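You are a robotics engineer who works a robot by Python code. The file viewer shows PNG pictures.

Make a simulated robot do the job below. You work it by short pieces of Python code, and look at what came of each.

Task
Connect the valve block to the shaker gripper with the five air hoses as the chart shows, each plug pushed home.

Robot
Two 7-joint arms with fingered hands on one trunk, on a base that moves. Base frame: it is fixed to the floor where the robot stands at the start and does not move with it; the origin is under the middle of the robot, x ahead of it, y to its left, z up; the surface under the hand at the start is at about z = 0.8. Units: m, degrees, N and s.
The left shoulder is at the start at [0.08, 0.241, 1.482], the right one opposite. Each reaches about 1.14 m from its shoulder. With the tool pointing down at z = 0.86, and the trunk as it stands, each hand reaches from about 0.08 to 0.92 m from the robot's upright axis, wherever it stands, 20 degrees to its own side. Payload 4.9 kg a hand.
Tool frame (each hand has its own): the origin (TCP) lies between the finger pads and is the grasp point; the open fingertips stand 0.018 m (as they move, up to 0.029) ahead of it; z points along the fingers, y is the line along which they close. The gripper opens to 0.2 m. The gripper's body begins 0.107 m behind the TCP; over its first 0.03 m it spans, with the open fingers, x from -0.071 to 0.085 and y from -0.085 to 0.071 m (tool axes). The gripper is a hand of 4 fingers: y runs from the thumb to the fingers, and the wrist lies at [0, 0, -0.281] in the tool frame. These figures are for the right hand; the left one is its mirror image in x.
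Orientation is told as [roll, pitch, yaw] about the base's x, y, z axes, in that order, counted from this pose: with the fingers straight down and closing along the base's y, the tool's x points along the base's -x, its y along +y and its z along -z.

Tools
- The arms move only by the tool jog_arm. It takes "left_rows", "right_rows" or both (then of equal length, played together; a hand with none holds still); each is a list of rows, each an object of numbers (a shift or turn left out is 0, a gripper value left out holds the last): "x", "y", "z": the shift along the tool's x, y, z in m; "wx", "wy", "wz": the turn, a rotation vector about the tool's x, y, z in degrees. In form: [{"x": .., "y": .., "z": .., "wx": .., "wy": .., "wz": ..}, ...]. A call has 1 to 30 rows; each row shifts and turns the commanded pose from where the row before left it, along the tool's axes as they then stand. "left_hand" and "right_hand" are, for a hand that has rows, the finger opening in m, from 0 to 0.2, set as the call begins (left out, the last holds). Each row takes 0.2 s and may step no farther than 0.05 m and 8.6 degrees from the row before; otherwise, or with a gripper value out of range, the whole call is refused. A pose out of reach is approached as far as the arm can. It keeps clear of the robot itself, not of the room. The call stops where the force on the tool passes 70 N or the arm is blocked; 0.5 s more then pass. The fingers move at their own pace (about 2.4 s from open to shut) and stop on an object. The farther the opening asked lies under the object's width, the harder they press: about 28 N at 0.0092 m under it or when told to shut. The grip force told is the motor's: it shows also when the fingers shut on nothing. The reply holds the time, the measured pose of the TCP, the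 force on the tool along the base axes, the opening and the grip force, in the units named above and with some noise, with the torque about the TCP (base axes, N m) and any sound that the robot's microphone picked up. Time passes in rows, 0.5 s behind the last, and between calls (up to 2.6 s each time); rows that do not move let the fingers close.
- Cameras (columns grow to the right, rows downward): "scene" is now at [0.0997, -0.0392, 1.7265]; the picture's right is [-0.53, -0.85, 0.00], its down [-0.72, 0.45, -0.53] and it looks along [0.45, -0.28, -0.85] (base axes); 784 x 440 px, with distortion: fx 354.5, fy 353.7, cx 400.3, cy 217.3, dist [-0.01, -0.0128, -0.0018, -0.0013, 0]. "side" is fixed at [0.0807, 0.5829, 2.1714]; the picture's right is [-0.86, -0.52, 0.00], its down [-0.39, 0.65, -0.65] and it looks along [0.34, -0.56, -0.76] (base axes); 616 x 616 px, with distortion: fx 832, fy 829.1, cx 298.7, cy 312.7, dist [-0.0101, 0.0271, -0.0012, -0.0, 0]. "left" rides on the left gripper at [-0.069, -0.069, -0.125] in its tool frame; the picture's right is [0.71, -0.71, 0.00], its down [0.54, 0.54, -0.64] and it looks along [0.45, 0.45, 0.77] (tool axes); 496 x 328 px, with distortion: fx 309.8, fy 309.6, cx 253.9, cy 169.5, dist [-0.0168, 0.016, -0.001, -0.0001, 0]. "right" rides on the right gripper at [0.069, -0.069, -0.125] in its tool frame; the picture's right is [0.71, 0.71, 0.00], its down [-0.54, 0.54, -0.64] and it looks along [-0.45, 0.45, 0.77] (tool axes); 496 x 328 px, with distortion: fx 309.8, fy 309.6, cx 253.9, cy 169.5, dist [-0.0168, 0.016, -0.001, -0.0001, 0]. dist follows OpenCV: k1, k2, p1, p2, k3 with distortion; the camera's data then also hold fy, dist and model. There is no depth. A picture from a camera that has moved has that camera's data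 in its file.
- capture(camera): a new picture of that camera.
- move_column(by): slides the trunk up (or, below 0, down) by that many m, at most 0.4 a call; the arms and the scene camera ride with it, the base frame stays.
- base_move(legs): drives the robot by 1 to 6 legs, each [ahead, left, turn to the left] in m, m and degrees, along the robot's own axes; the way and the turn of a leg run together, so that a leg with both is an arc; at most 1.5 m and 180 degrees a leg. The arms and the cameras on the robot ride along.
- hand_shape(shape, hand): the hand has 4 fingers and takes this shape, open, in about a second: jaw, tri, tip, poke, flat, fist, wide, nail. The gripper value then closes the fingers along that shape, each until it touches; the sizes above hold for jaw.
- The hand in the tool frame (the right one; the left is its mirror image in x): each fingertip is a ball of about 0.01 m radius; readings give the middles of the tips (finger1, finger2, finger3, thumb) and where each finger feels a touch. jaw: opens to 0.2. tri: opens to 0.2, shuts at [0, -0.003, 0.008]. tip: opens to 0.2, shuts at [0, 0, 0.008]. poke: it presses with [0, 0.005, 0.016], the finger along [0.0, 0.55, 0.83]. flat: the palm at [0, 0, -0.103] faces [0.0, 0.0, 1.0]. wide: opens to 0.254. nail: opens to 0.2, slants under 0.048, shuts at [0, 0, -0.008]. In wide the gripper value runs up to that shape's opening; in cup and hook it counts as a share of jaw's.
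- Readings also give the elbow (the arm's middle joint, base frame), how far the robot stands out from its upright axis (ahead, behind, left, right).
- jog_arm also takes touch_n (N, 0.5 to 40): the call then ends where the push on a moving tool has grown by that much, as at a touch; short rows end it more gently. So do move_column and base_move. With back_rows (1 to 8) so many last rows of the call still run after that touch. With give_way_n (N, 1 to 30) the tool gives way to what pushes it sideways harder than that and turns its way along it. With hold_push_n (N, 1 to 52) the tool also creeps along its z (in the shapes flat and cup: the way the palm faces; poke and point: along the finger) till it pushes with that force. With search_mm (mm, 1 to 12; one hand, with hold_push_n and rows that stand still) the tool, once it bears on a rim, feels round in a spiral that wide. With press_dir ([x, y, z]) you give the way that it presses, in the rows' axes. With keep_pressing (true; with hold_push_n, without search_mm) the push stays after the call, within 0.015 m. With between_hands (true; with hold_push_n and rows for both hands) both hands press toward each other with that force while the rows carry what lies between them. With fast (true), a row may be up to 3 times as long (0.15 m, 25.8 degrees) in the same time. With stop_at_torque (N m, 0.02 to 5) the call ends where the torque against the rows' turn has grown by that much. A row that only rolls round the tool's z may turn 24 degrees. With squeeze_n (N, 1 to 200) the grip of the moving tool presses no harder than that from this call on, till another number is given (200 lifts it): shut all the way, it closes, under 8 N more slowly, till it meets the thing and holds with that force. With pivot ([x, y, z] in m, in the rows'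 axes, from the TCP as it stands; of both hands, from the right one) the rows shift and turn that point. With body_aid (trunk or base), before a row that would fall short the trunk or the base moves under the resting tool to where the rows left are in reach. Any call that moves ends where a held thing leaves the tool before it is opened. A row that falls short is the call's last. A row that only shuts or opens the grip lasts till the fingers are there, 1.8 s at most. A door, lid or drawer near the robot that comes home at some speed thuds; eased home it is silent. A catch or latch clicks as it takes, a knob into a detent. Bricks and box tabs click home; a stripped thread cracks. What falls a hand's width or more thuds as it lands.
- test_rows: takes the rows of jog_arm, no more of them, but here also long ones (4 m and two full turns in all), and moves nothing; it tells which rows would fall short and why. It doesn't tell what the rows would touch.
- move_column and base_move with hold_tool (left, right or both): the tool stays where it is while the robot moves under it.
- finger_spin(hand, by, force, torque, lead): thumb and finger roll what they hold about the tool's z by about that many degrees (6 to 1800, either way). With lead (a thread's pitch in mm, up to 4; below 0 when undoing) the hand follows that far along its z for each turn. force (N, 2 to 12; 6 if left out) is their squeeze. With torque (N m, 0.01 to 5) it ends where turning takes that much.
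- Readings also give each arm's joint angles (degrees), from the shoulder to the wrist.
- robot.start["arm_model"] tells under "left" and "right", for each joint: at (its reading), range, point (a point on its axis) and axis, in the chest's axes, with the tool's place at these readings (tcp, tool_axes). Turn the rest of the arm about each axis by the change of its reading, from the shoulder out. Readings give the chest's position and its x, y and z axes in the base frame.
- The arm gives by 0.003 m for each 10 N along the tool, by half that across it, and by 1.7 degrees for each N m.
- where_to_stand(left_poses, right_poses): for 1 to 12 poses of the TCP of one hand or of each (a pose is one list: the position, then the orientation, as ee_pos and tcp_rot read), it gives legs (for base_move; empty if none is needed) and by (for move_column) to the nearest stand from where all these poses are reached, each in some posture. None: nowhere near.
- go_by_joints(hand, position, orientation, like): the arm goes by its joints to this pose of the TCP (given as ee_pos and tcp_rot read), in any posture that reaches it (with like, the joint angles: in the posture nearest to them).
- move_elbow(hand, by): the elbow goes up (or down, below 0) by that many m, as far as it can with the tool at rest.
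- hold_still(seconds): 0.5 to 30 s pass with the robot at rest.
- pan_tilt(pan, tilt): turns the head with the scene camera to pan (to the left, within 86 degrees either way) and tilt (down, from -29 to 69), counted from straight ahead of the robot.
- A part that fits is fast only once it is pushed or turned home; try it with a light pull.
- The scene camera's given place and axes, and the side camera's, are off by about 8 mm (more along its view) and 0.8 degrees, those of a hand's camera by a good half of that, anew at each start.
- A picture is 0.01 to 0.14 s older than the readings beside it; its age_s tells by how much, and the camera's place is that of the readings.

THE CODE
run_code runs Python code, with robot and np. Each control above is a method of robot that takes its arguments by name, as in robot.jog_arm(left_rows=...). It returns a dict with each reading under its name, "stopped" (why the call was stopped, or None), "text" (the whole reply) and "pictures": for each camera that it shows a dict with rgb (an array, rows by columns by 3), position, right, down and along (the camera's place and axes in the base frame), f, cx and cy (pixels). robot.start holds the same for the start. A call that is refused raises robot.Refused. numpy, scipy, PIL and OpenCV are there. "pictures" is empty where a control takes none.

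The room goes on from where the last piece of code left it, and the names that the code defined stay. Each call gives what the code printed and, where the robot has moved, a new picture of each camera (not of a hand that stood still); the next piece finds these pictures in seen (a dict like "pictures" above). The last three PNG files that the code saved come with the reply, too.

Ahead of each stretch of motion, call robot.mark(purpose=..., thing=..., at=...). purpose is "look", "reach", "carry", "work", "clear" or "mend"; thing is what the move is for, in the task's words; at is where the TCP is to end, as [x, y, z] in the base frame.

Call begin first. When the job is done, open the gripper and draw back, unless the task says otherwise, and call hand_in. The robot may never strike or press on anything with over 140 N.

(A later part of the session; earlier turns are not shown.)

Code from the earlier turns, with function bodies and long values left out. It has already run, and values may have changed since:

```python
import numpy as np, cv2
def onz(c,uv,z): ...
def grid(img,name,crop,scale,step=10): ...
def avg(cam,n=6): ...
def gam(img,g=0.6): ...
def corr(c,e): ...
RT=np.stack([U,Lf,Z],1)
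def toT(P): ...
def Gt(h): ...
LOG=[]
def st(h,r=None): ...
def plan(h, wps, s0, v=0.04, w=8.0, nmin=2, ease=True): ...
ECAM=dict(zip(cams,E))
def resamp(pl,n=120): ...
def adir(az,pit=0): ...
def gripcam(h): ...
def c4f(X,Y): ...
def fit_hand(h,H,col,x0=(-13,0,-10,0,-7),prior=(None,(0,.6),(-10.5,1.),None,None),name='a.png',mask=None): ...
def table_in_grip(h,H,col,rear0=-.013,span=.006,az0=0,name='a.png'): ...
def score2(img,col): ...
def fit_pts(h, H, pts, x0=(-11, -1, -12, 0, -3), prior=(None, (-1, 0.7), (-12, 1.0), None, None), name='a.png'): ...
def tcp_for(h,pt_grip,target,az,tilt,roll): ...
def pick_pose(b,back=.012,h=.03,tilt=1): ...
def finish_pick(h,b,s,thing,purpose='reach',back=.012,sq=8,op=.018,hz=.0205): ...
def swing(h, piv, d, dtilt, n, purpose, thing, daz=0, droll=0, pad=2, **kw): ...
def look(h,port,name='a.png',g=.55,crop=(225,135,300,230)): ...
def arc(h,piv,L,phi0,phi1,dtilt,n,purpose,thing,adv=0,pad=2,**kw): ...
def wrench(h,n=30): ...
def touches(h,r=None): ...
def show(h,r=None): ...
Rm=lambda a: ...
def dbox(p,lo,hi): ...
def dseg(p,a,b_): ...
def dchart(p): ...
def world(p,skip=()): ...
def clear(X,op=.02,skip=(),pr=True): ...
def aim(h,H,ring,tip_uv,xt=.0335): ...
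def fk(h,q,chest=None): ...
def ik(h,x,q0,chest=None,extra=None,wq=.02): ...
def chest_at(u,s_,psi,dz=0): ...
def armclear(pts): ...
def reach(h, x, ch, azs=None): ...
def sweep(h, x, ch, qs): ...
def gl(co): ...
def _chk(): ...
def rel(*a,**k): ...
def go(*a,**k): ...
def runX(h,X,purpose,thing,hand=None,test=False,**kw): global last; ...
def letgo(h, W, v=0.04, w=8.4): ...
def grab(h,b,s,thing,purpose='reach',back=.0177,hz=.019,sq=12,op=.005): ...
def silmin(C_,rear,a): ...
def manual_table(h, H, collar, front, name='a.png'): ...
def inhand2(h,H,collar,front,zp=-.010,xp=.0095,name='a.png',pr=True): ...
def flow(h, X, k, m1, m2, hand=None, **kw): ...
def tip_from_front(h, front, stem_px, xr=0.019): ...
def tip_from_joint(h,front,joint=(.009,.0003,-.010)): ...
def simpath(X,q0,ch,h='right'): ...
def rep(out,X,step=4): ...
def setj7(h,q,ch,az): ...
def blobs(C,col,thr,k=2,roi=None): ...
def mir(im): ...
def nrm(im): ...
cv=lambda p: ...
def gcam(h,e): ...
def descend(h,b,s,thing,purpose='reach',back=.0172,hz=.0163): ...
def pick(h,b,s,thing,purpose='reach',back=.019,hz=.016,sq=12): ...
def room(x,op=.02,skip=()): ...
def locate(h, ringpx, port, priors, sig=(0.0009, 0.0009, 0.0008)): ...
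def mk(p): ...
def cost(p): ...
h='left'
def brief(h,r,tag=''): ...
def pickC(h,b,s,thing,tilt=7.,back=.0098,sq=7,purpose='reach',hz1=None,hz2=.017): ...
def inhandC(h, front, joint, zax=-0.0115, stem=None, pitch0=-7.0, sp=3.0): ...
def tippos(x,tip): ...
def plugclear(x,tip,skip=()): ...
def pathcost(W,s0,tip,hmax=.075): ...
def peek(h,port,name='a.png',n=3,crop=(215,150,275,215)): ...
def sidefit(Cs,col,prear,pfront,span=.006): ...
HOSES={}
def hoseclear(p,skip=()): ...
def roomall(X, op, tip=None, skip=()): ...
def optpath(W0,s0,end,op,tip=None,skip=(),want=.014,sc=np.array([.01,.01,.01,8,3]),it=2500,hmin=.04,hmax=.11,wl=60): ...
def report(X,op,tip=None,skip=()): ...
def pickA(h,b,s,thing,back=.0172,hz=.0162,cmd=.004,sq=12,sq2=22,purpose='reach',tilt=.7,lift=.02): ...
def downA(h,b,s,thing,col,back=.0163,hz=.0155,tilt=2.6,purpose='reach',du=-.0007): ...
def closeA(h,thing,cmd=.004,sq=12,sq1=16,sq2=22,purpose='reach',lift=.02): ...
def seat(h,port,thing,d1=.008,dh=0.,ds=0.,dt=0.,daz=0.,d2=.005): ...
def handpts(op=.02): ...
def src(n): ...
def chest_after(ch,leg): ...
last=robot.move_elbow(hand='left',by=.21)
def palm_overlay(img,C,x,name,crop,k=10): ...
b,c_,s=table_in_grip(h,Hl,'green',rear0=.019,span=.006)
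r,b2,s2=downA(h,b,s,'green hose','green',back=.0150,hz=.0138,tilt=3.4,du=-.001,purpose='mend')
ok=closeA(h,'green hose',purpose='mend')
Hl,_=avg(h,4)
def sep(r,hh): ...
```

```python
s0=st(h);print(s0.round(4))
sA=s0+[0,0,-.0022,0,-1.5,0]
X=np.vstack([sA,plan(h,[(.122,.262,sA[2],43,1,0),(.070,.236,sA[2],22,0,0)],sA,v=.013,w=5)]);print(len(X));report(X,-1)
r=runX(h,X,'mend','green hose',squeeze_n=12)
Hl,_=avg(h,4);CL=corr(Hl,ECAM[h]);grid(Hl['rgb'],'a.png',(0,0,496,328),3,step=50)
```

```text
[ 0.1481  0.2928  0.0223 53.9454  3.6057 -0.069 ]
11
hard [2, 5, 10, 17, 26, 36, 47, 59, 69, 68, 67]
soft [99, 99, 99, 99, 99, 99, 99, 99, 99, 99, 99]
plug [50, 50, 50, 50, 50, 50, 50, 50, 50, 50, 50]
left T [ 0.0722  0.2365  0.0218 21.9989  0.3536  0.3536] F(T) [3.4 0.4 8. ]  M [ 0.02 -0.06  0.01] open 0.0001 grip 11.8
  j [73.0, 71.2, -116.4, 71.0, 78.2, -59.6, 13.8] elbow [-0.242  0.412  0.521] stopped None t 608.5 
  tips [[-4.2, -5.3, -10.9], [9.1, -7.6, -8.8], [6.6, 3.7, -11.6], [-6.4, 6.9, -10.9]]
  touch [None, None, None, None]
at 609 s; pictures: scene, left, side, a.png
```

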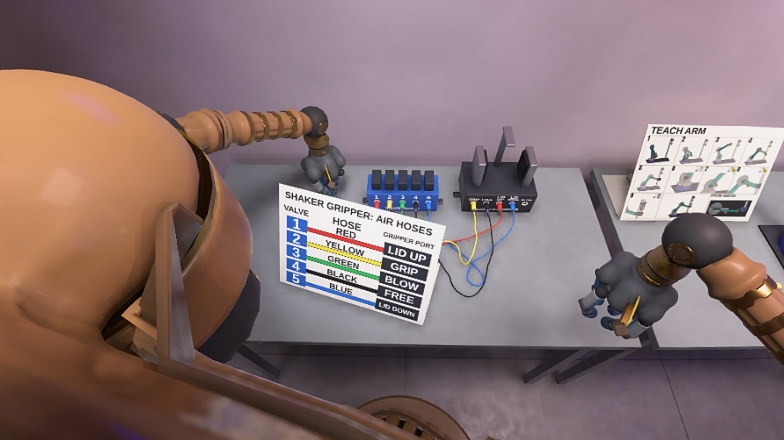

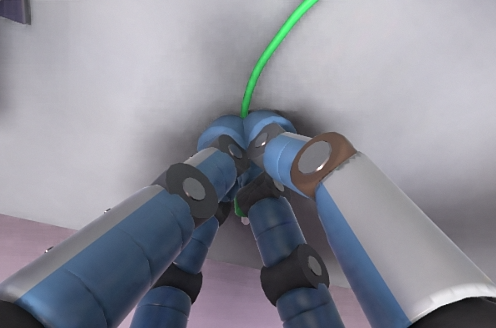

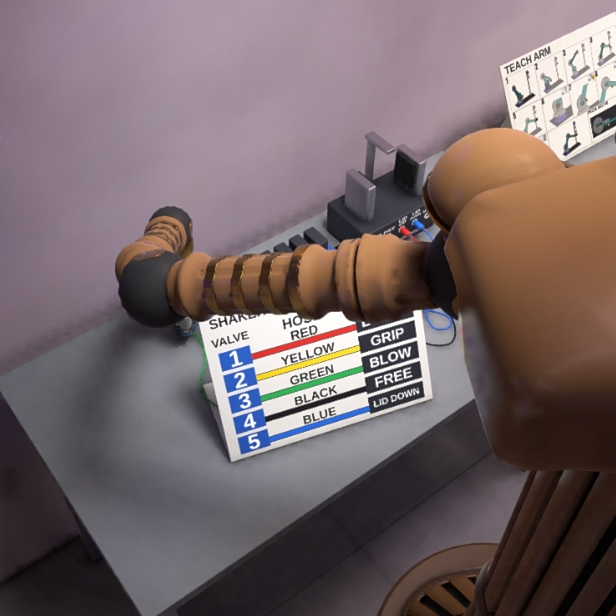

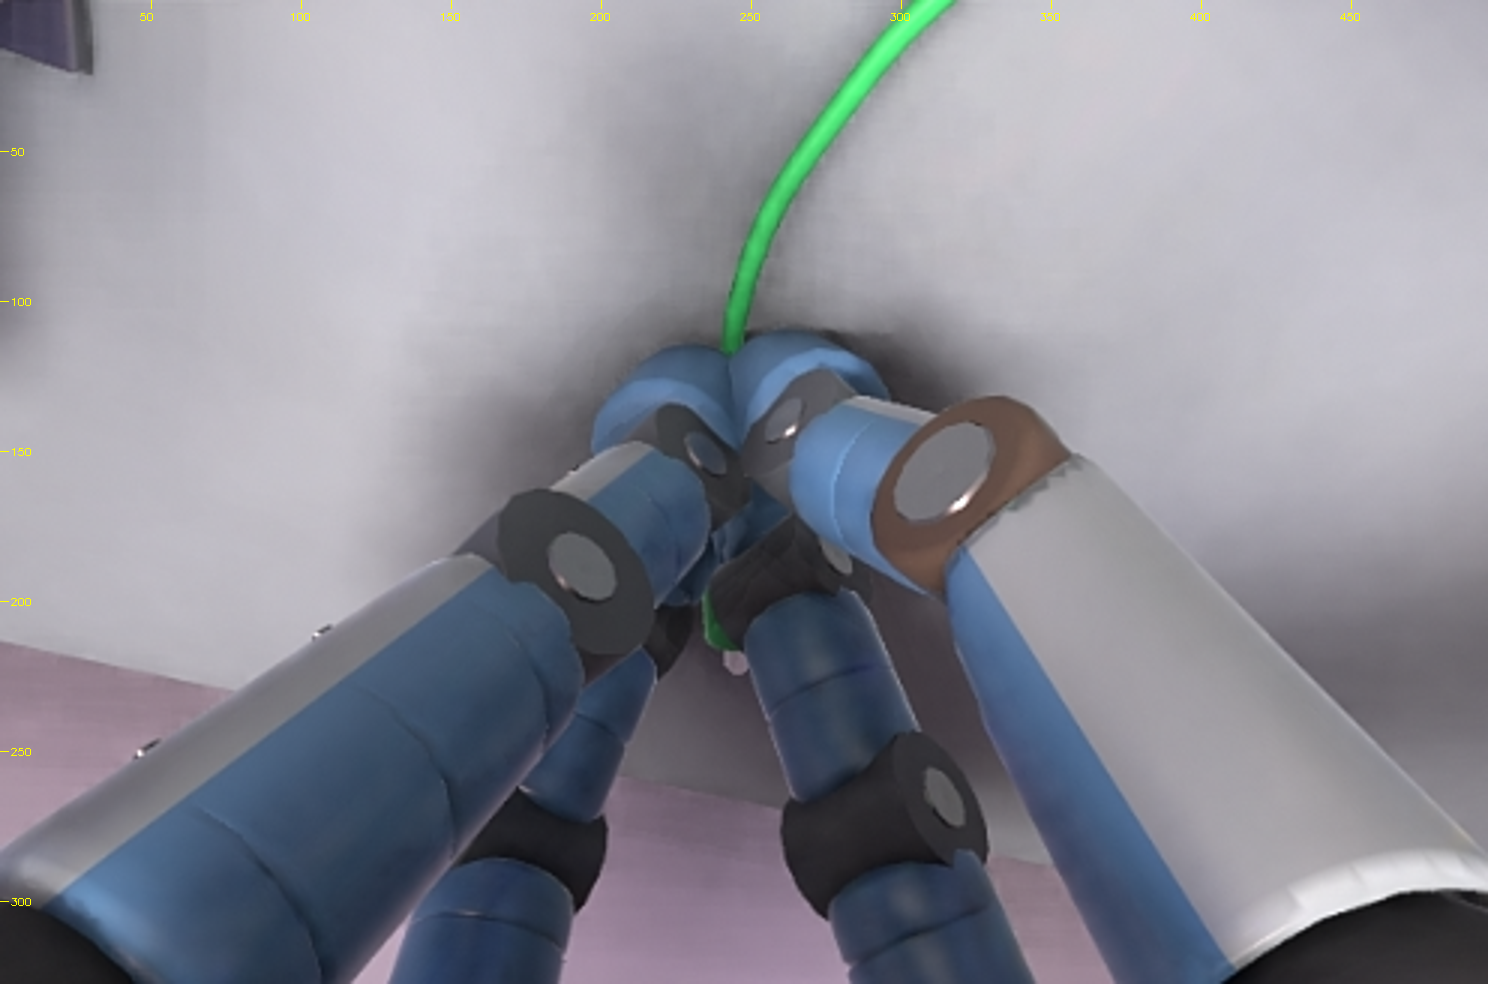

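```python
f=adir(22)*.011
r=rel(h,[[.001,0,.008],[f[0]*.4,f[1]*.4,.006,0,1],[f[0]*.6,f[1]*.6,.001,0,1]],'mend','green hose',hand=.029,quiet=True);brief(h,r,'open')
Hl,_=avg(h,4);b,c_,s=table_in_grip(h,Hl,'green',rear0=.017,span=.010)
```

```text
open 609.6 u80.8 s239.3 h34.3 az22 ti2 F [-0.7  0.3 -0.7] op 0.0294 g 0.0 [[-18, -17, -8], [17, -17, -8], [17, 17, -8], [-17, 16, -8]] [None, None, None, None]  
plug rear u,s,az [ 88.13 230.14  41.68] score 0.009
tool [ 0.0797  0.2396  0.0334 22.0691  1.9843  0.0756] centre in grip frame [ 15.6  -7.6 -24.9] yaw 19.6
at 610 s; pictures: scene, left, side, a.png
```

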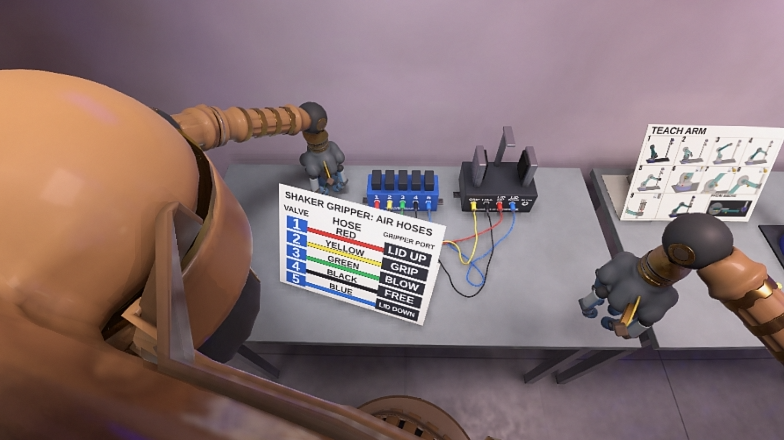

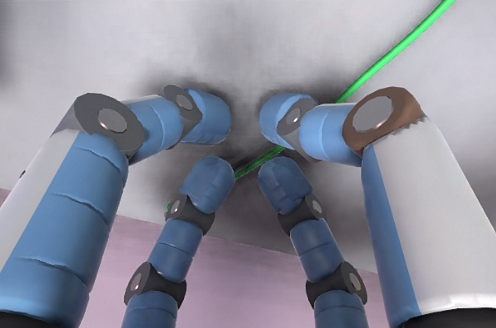

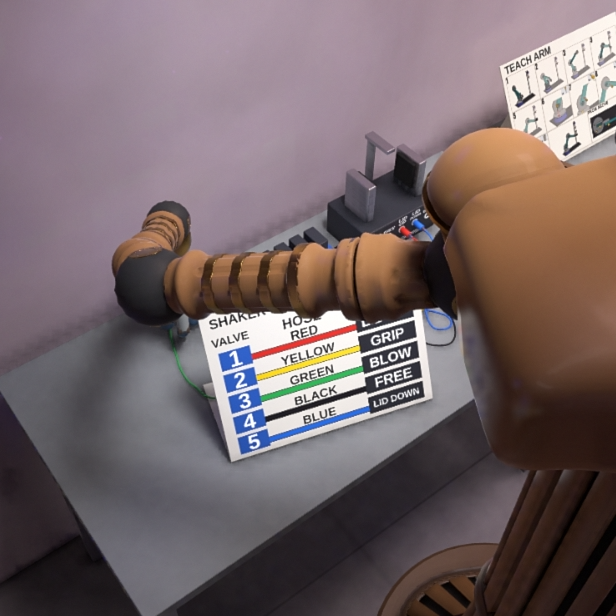

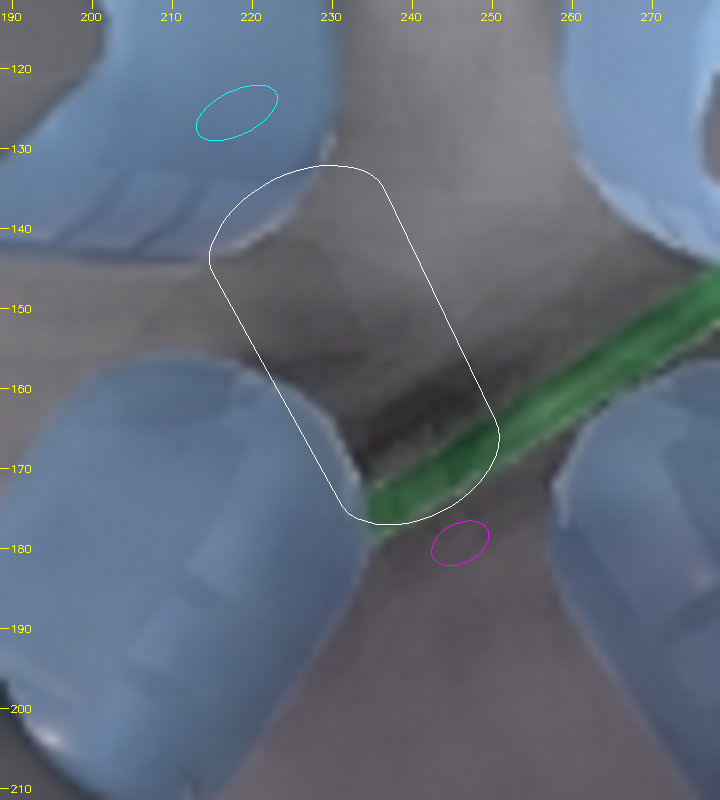

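```python
CL=corr(Hl,ECAM[h]);grid(gam(Hl['rgb'],.7),'a.png',(150,130,300,240),8,step=10)
print([toT(onz(CL,p,.807))[:2].round(4).tolist() for p in [(450,2),(400,48),(342,97),(278,148),(236,175),(170,208)]])
cs,_=avg('side',6);Cs=corr(cs,ECAM['side']);grid(cs['rgb'],'b.png',(140,280,240,420),7,step=10)
sc_,_=avg('scene',6);Cc=corr(sc_,ECAM['scene']);grid(sc_['rgb'],'c.png',(290,140,380,210),12,step=10)
```

```text
[[-0.0172, 0.2979], [0.007, 0.2911], [0.0399, 0.2797], [0.0841, 0.2626], [0.1148, 0.2466], [0.1636, 0.2133]]
at 610 s; pictures: a.png, b.png, c.png
```

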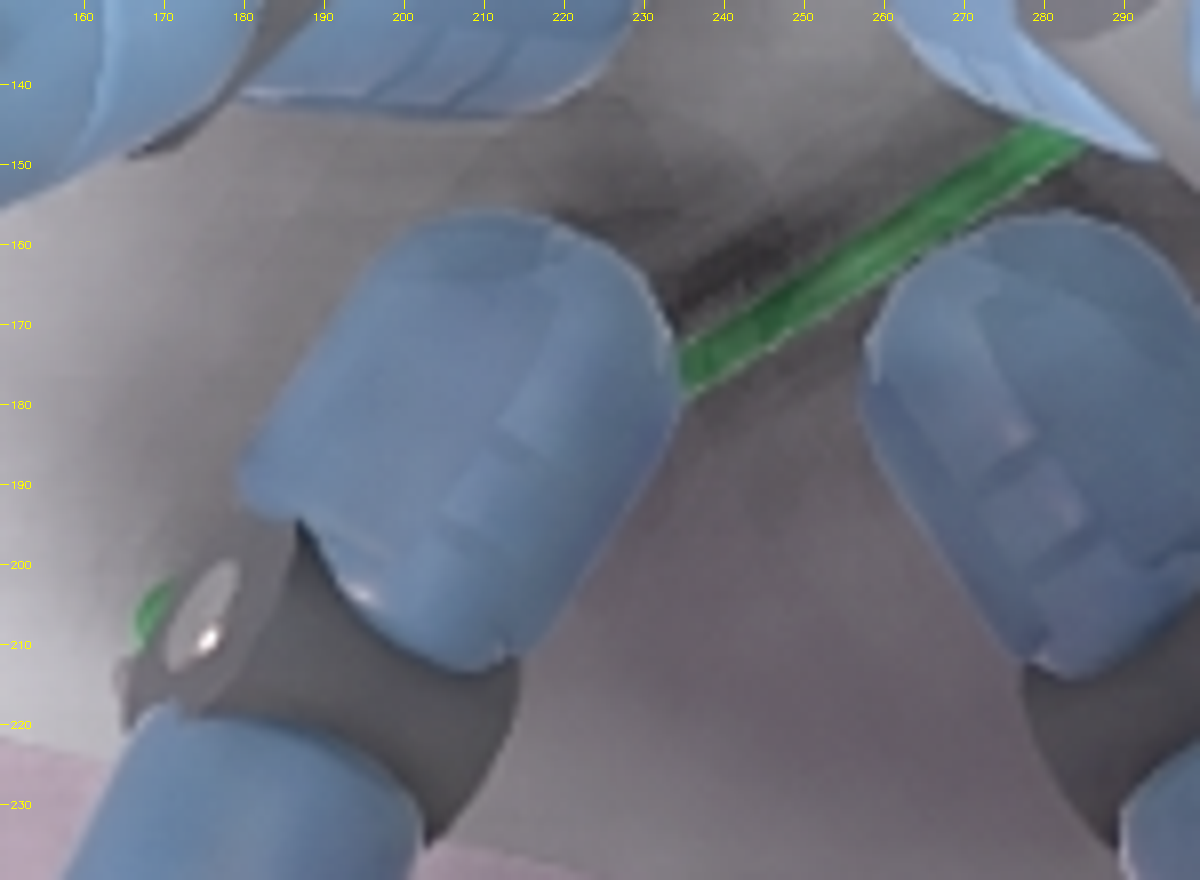

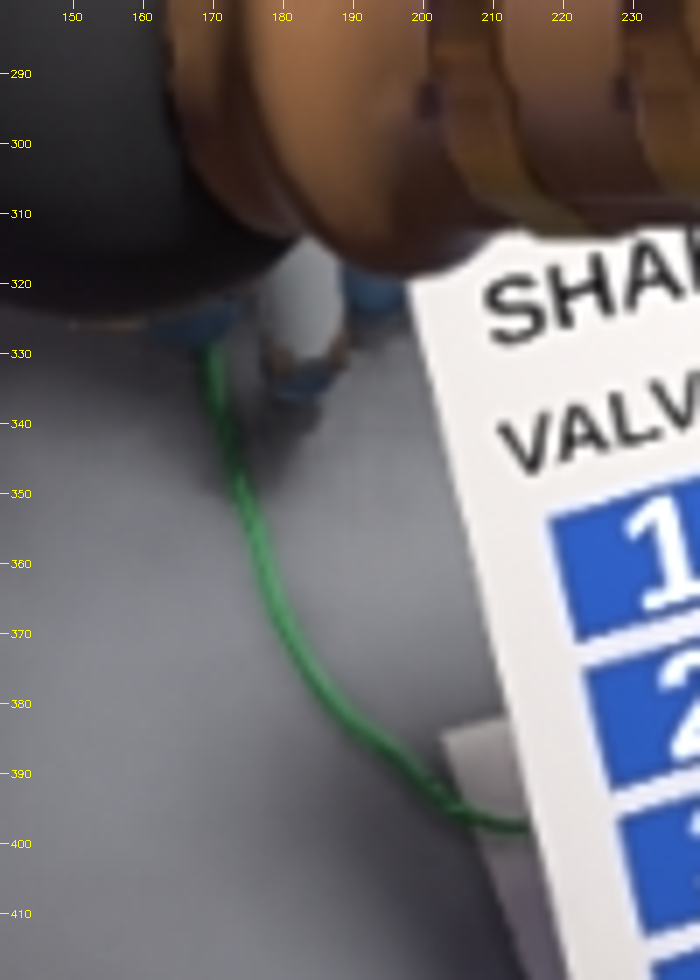

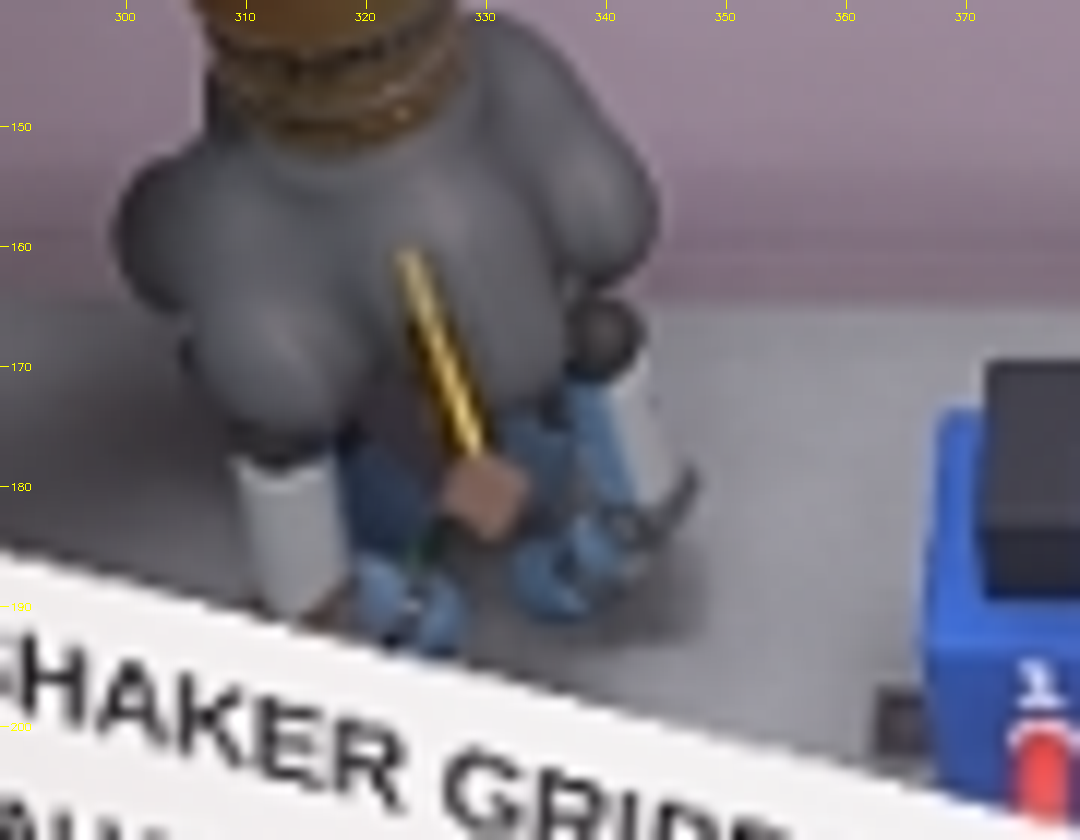

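```python
s0=st(h);t=np.array([.140,.230,0])-adir(-30)*.016
X=plan(h,[(t[0],t[1],.037,-30,2,0)],s0,v=.02,w=8.3);report(X,.029)
r=runX(h,X,'mend','green hose')
Hl,_=avg(h,4);b,c_,s=table_in_grip(h,Hl,'green',rear0=.016,span=.010)
```

```text
hard [69, 70, 68, 63, 52, 42, 34, 29, 26]
soft [99, 99, 99, 99, 99, 99, 99, 99, 99]
plug [50, 50, 50, 50, 50, 50, 50, 50, 50]
left T [  0.1264   0.2399   0.0374 -29.9144   2.0505  -0.2119] F(T) [-0.4  0.2 -0.3]  M [ 0.01  0.03 -0.01] open 0.0299 grip 0.1
  j [68.2, 72.1, -113.9, 61.2, 84.6, -58.6, -45.7] elbow [-0.218  0.388  0.525] stopped None t 611.7 
  tips [[-17.6, -17.2, -8.5], [16.8, -17.4, -8.1], [17.2, 17.2, -8.0], [-16.8, 15.9, -7.8]]
  touch [None, None, None, None]
plug rear u,s,az [143.85 231.18 -31.53] score 0.077
tool [  0.1265   0.2404   0.0379 -29.9029   1.9859  -0.201 ] centre in grip frame [ 31.6   0.4 -30. ] yaw -1.6
at 612 s; pictures: scene, left, side, a.png
```

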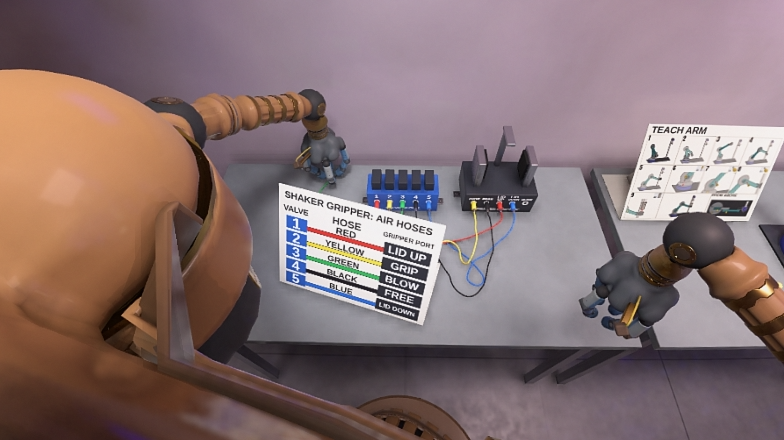

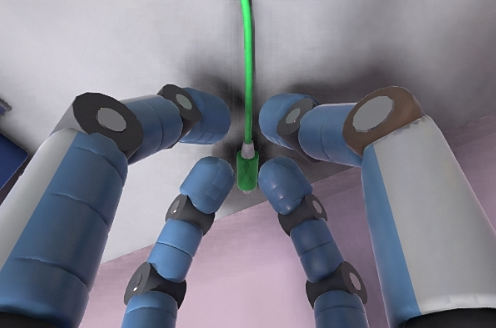

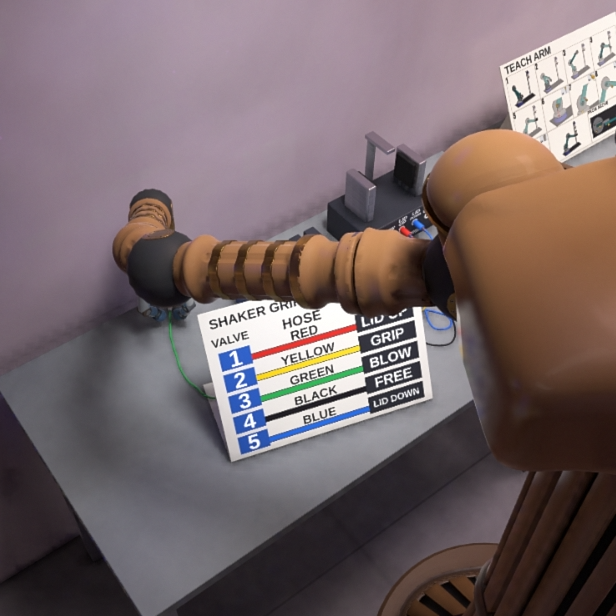

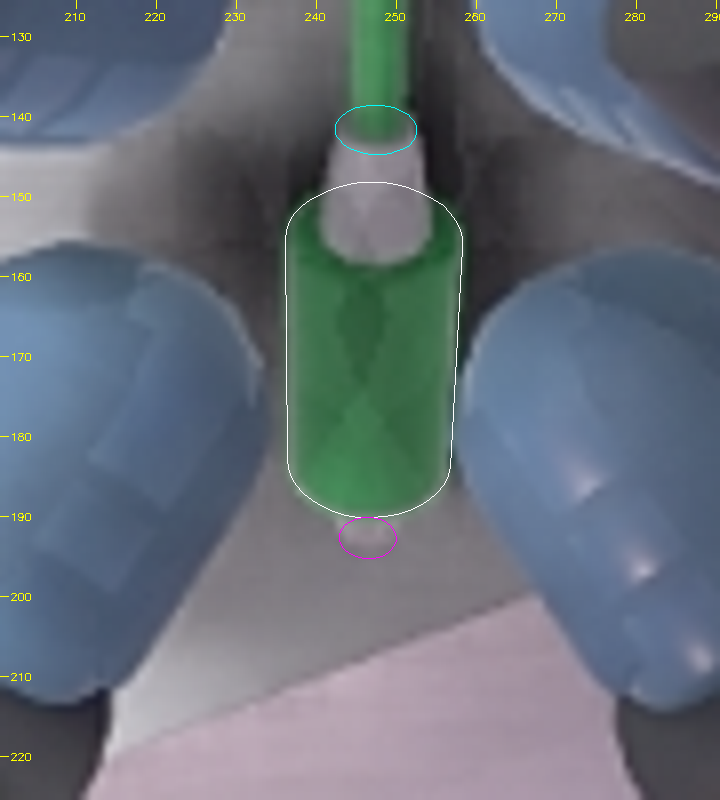

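```python
r,b2,s2=downA(h,(b[0],b[1],-32.5),s,'green hose','green',back=.0143,hz=.0145,tilt=2.8,du=-.0005,purpose='mend')
Hl,_=avg(h,4);grid(Hl['rgb'],'b.png',(215,90,275,220),8,step=10)
```

```text
down 612.8 u132.0 s239.4 h18.3 az-33 ti3 F [-1.2  1.4 14.9] op 0.0301 g 0.1 [[-17, -16, -6], [17, -17, -8], [17, 17, -8], [-17, 18, -7]] [[-19, -10, -18], [12, -20, -20], None, [-22, 13, -18]]  
plug rear u,s,az [142.83 232.26 -32.13] score 0.067
tool [  0.1307   0.2398   0.0195 -32.7839   2.5808   0.5331] centre in grip frame [ 26.8   0.3 -11.7] yaw 0.7
rear ahead 14.3 left 0.3
at 613 s; pictures: scene, left, side, a.png, b.png
```

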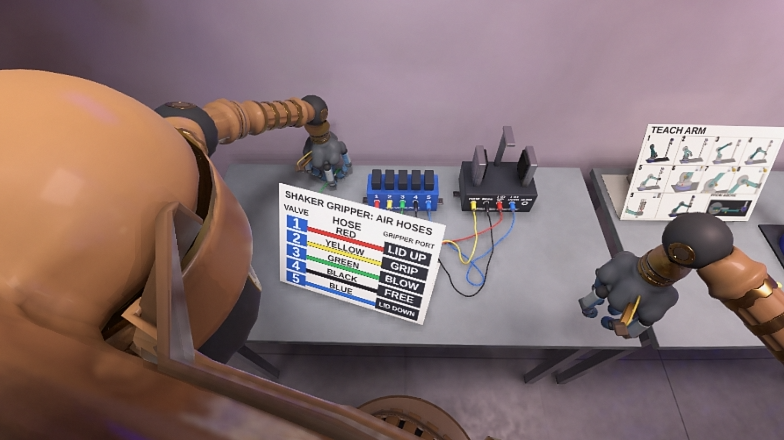

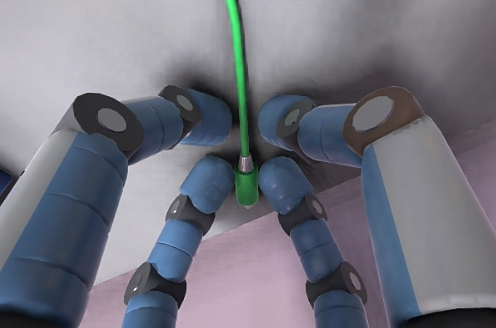

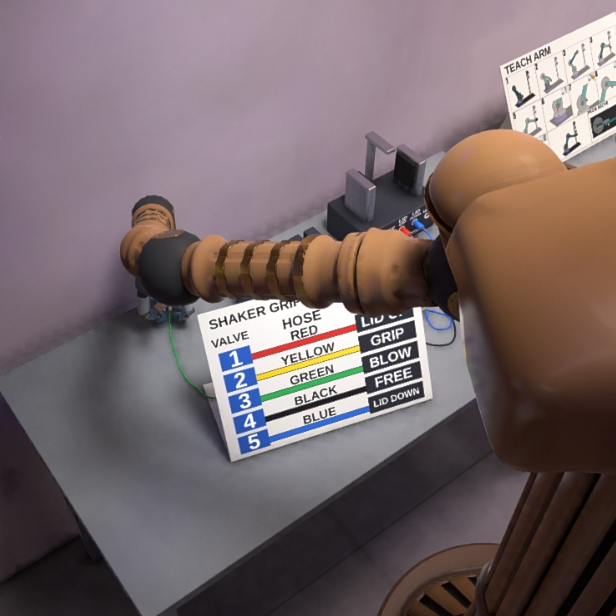

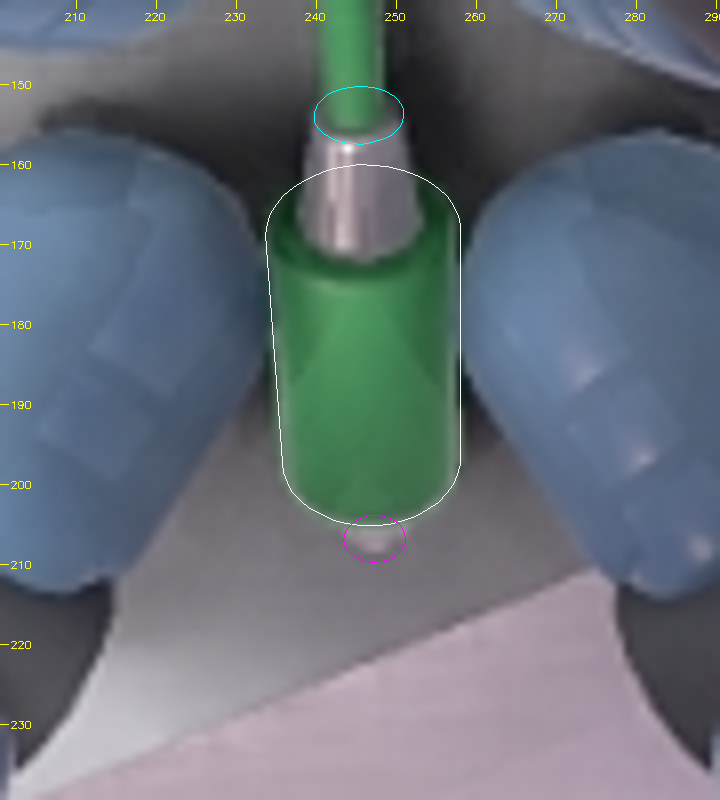

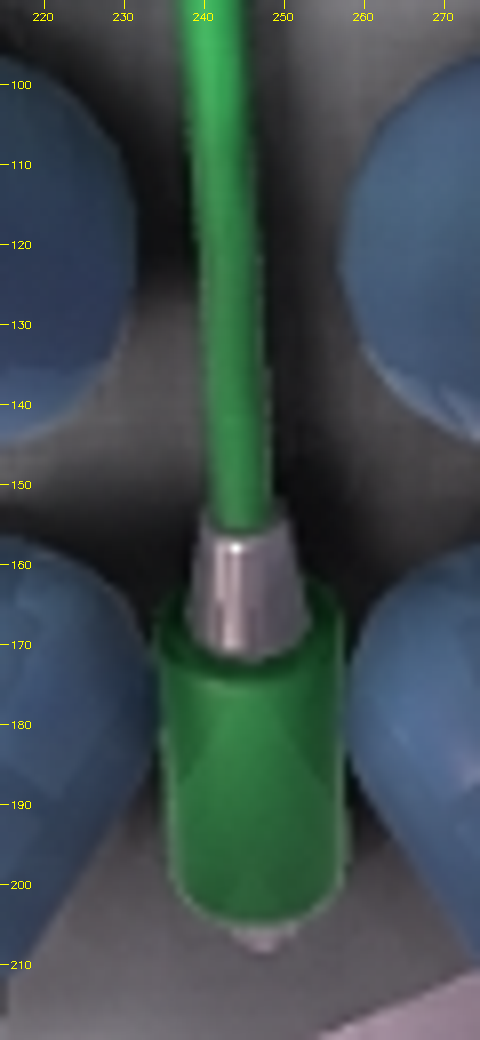

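```python
ok=closeA(h,'green hose',purpose='mend');print(ok)
Hl,_=avg(h,4);grid(Hl['rgb'],'a.png',(195,110,295,230),8)
```

```text
pinch 613.7 u132.3 s239.9 h18.5 az-33 ti3 F [-1.8  3.1 14.5] op 0.0138 g 4.8 [[-9, -10, -8], [15, -14, -8], [14, 16, -8], [-10, 10, -8]] [[-12, -5, -19], [15, -6, -11], [15, 7, -11], [-14, 7, -19]]  
shut 614.8 u132.1 s238.6 h17.2 az-33 ti3 F [-0.1  3.4  9.6] op 0.0123 g 15.1 [[-7, -9, -6], [7, -7, -4], [9, 8, -4], [-6, 8, -6]] [None, None, None, [-7, 4, -12]]  
shut 615.7 u132.1 s238.6 h17.0 az-33 ti3 F [-1.   2.5  9.9] op 0.0117 g 22.5 [[-6, -8, -6], [6, -8, -4], [9, 8, -4], [-6, 7, -6]] [None, None, None, None]  
lift 617.0 u131.6 s237.6 h33.8 az-33 ti3 F [ 0.4 -0.2 -0.3] op 0.0095 g 10.2 [[-6, -9, -6], [7, -7, -5], [9, 8, -5], [-6, 7, -6]] [None, None, None, None]  
True
at 617 s; pictures: scene, left, side, a.png
```

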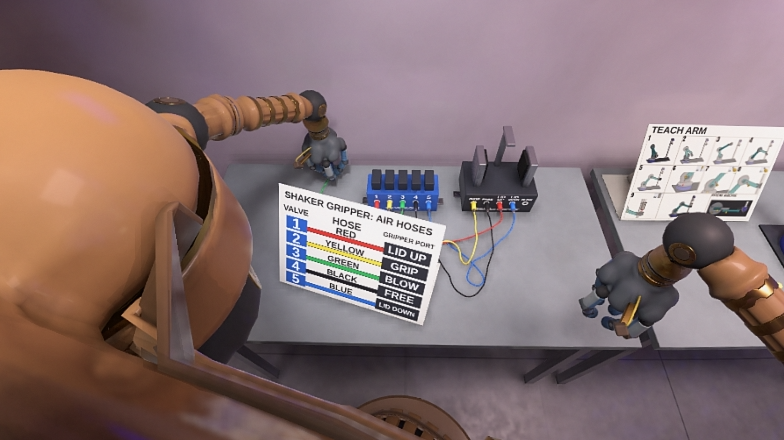

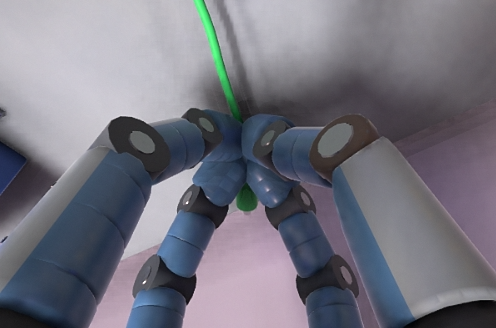

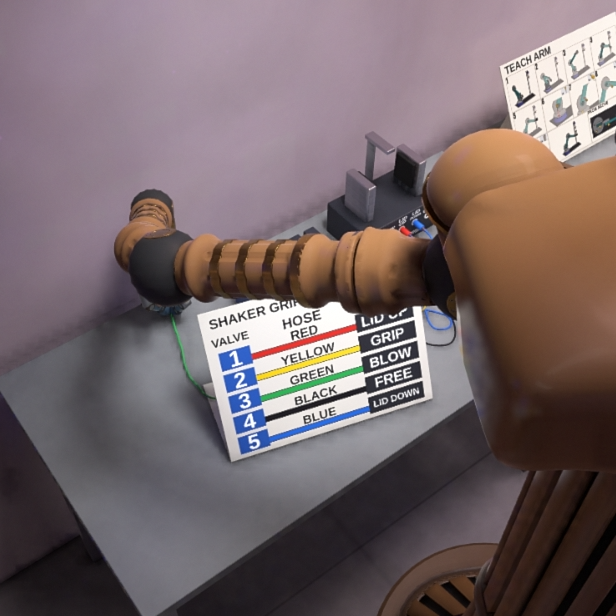

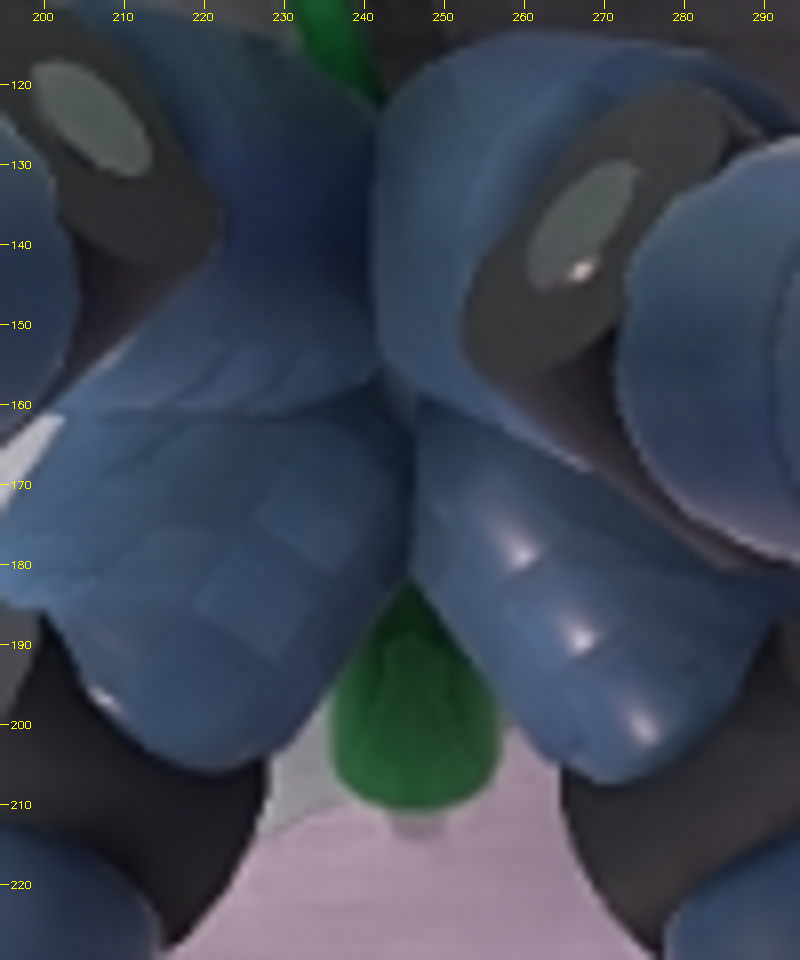

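```python
tip=np.array([.055,.0005,-.013]);s0=st(h)
HOSES['g1']=[np.array(p) for p in ([-.04,-.2255,.05],[-.08,-.22,.055],[-.14,-.215,.05],[-.19,-.19,.03])]
W=[(.07,.228,.068,-48,1,0),(-.015,.195,.10,-66,0,0),(-.055,.125,.115,-78,0,0),(-.072,.04,.12,-85,0,0),(-.078,-.03,.12,-86,0,0)]
X=plan(h,W,s0,v=.028,w=8);report(X,.01,tip);print(len(X));clear(X,.01)
chn=(np.array(last['chest position']),np.array(last['chest axes']).T);sp=simpath(X,last[h+'_joint angles'],chn,h);print(sp[-1][0].round(),sp[-1][3].round(3),[int(x[4]*1e3) for x in sp])
```

```text
hard [30, 47, 60, 59, 56, 50, 34, 26, 25, 22, 22, 25, 28, 33, 37, 41, 43]
soft [99, 99, 99, 99, 99, 89, 70, 55, 44, 43, 47, 51, 49, 50, 54, 54, 55]
plug [59, 81, 95, 77, 66, 54, 38, 21, 27, 39, 48, 56, 61, 64, 67, 68, 68]
17
{'valve': (np.float64(21.8), 'FLmiddle', 9), 'chart': (np.float64(27.9), 'palm', 9), 'table': (np.float64(22.0), 'RRdistal', 0), 'wall': (np.float64(30.4), 'palm', 0)}
[  58.   80. -118.  103.   72.  -66.  -49.] [-0.171  0.332  0.581] [78, 93, 114, 121, 121, 120, 119, 120, 121, 122, 125, 128, 131, 134, 137, 139, 140]
at 617 s; pictures: none, as the robot has not moved
```

```python
W=[(.07,.228,.068,-48,1,0),(-.015,.195,.10,-66,0,0),(-.055,.125,.118,-78,0,0),(-.078,.015,.128,-86,0,0)]
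X=plan(h,W,s0,v=.028,w=8)
r=runX(h,X,'carry','green hose')
Hl,_=avg(h,4);CL=corr(Hl,ECAM[h]);grid(Hl['rgb'],'a.png',(0,0,496,328),3,step=50)
```

```text
left T [ -0.0789   0.0143   0.1269 -85.5997  -0.      -0.2828] F(T) [ 0.4  0.6 -0.6]  M [-0.    0.05  0.01] open 0.0071 grip 10.2
  j [64.0, 81.9, -119.2, 106.4, 72.5, -64.9, -51.3] elbow [-0.189  0.371  0.598] stopped None t 621.5 
  tips [[-6.0, -7.8, -7.1], [6.6, -7.4, -4.7], [8.7, 8.1, -4.9], [-6.3, 6.6, -7.4]]
  touch [None, None, None, None]
at 621 s; pictures: scene, left, side, a.png
```

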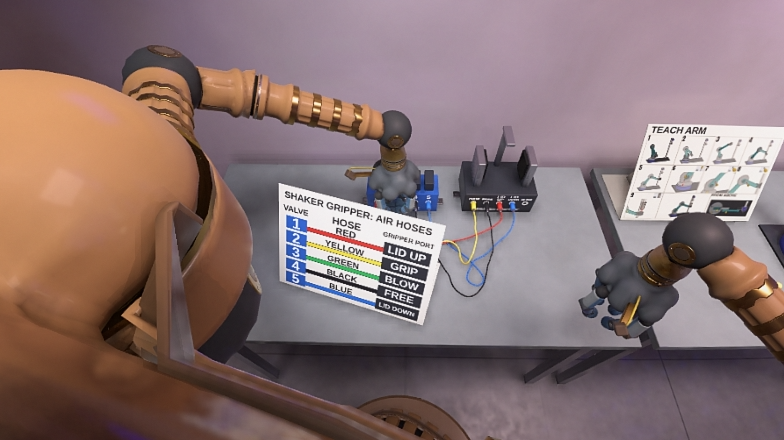

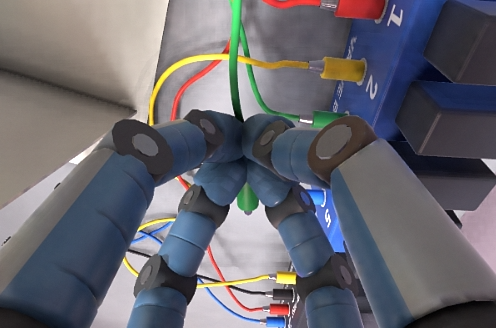

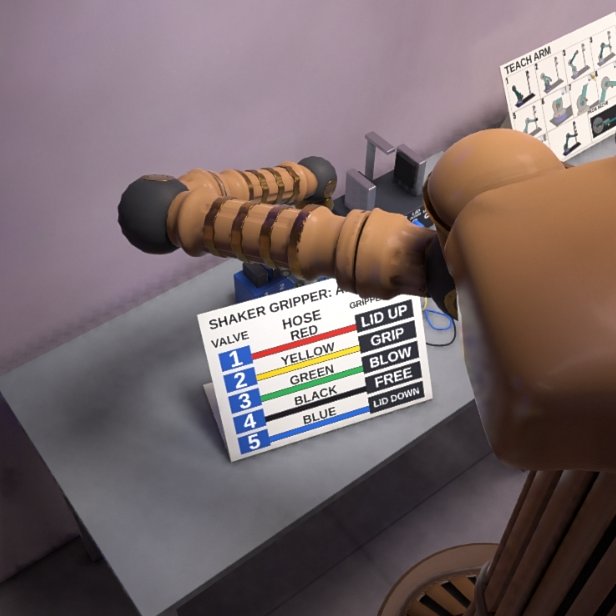

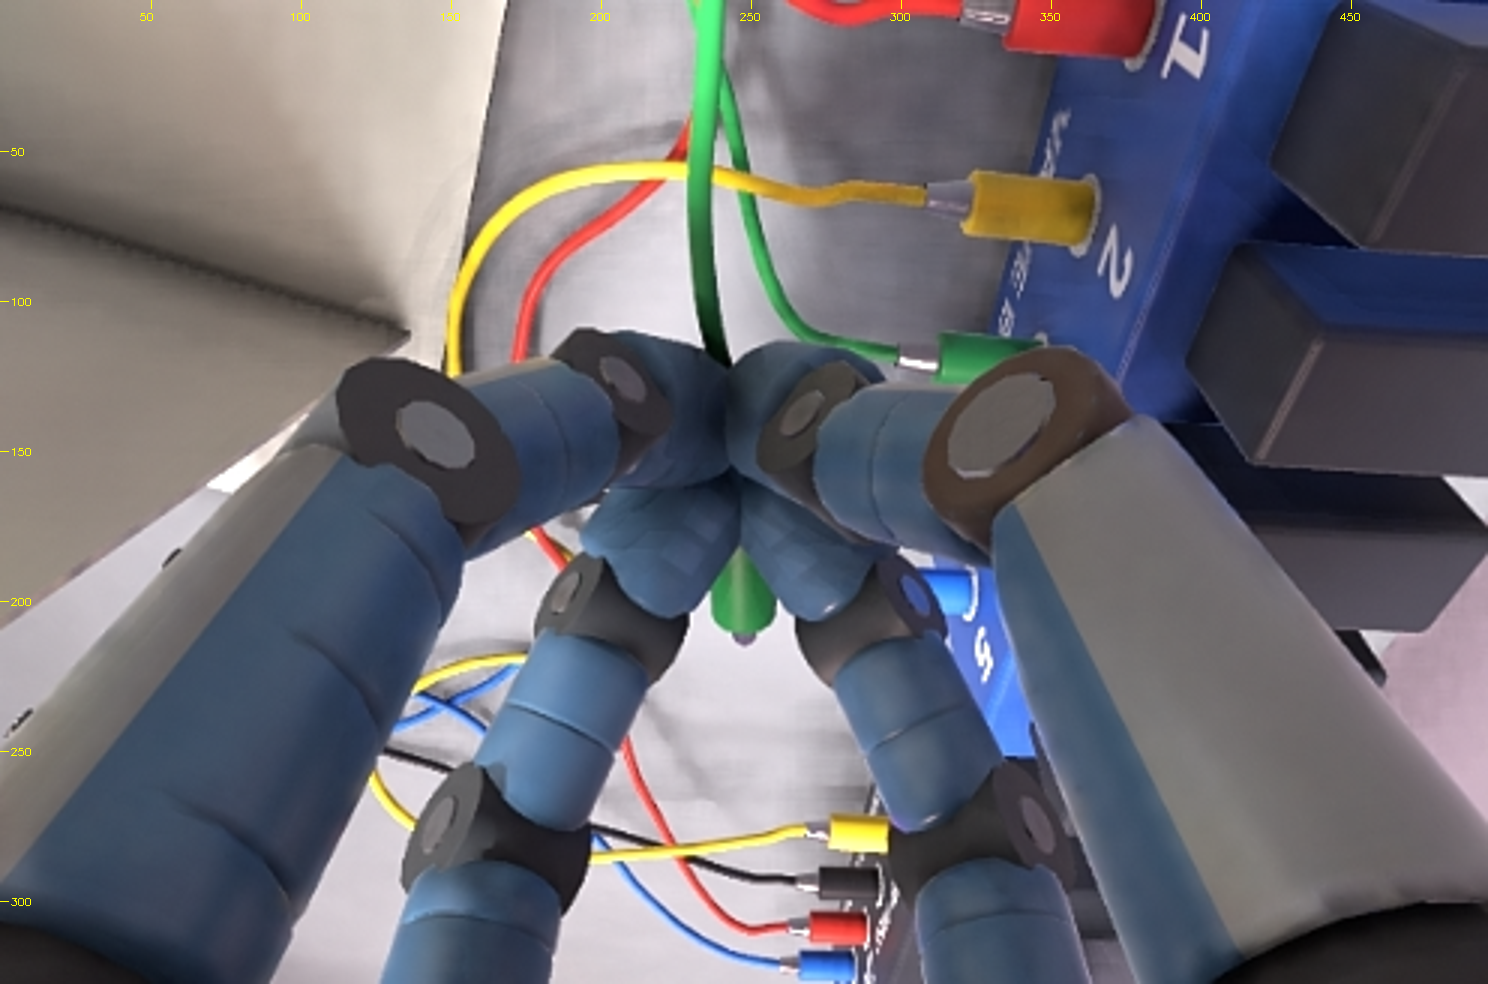

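```python
s0=st(h)
X=plan(h,[(-.085,-.12,.125,-86,0,0),(-.09,-.28,.115,-74,0,0)],s0,v=.028,w=8);report(X,.01,tip)
r=runX(h,np.vstack([X,X[-1],X[-1]]),'carry','green hose');print((np.array(r[h+'_mean force'])@RT).round(2))
Hl,_=avg(h,4);CL=corr(Hl,ECAM[h]);grid(Hl['rgb'],'a.png',(0,0,496,328),3,step=50)
sc_,_=avg('scene',6);grid(sc_['rgb'],'c.png',(320,160,560,290),6,step=20)
```

```text
hard [31, 36, 42, 48, 55, 59, 61, 59, 59, 57, 56, 55, 55]
soft [60, 61, 62, 63, 63, 64, 51, 45, 45, 46, 48, 47, 47]
plug [71, 72, 73, 74, 77, 80, 76, 75, 74, 73, 71, 70, 70]
left T [ -0.0929  -0.2804   0.1154 -74.2993   0.0707   0.495 ] F(T) [ 0.2  0.1 -0.1] mean M [-0.01 -0.02  0.  ] open 0.0071 grip 9.4
  j [29.1, 73.7, -107.4, 81.2, 75.0, -70.9, -31.2] elbow [-0.156  0.109  0.543] stopped None t 625.0 
  tips [[-6.0, -7.8, -7.1], [6.6, -7.4, -4.7], [8.7, 8.1, -4.9], [-6.3, 6.6, -7.4]]
  touch [None, None, None, None]
[ 0.2   0.09 -0.13]
at 625 s; pictures: scene, left, side, a.png, c.png
```

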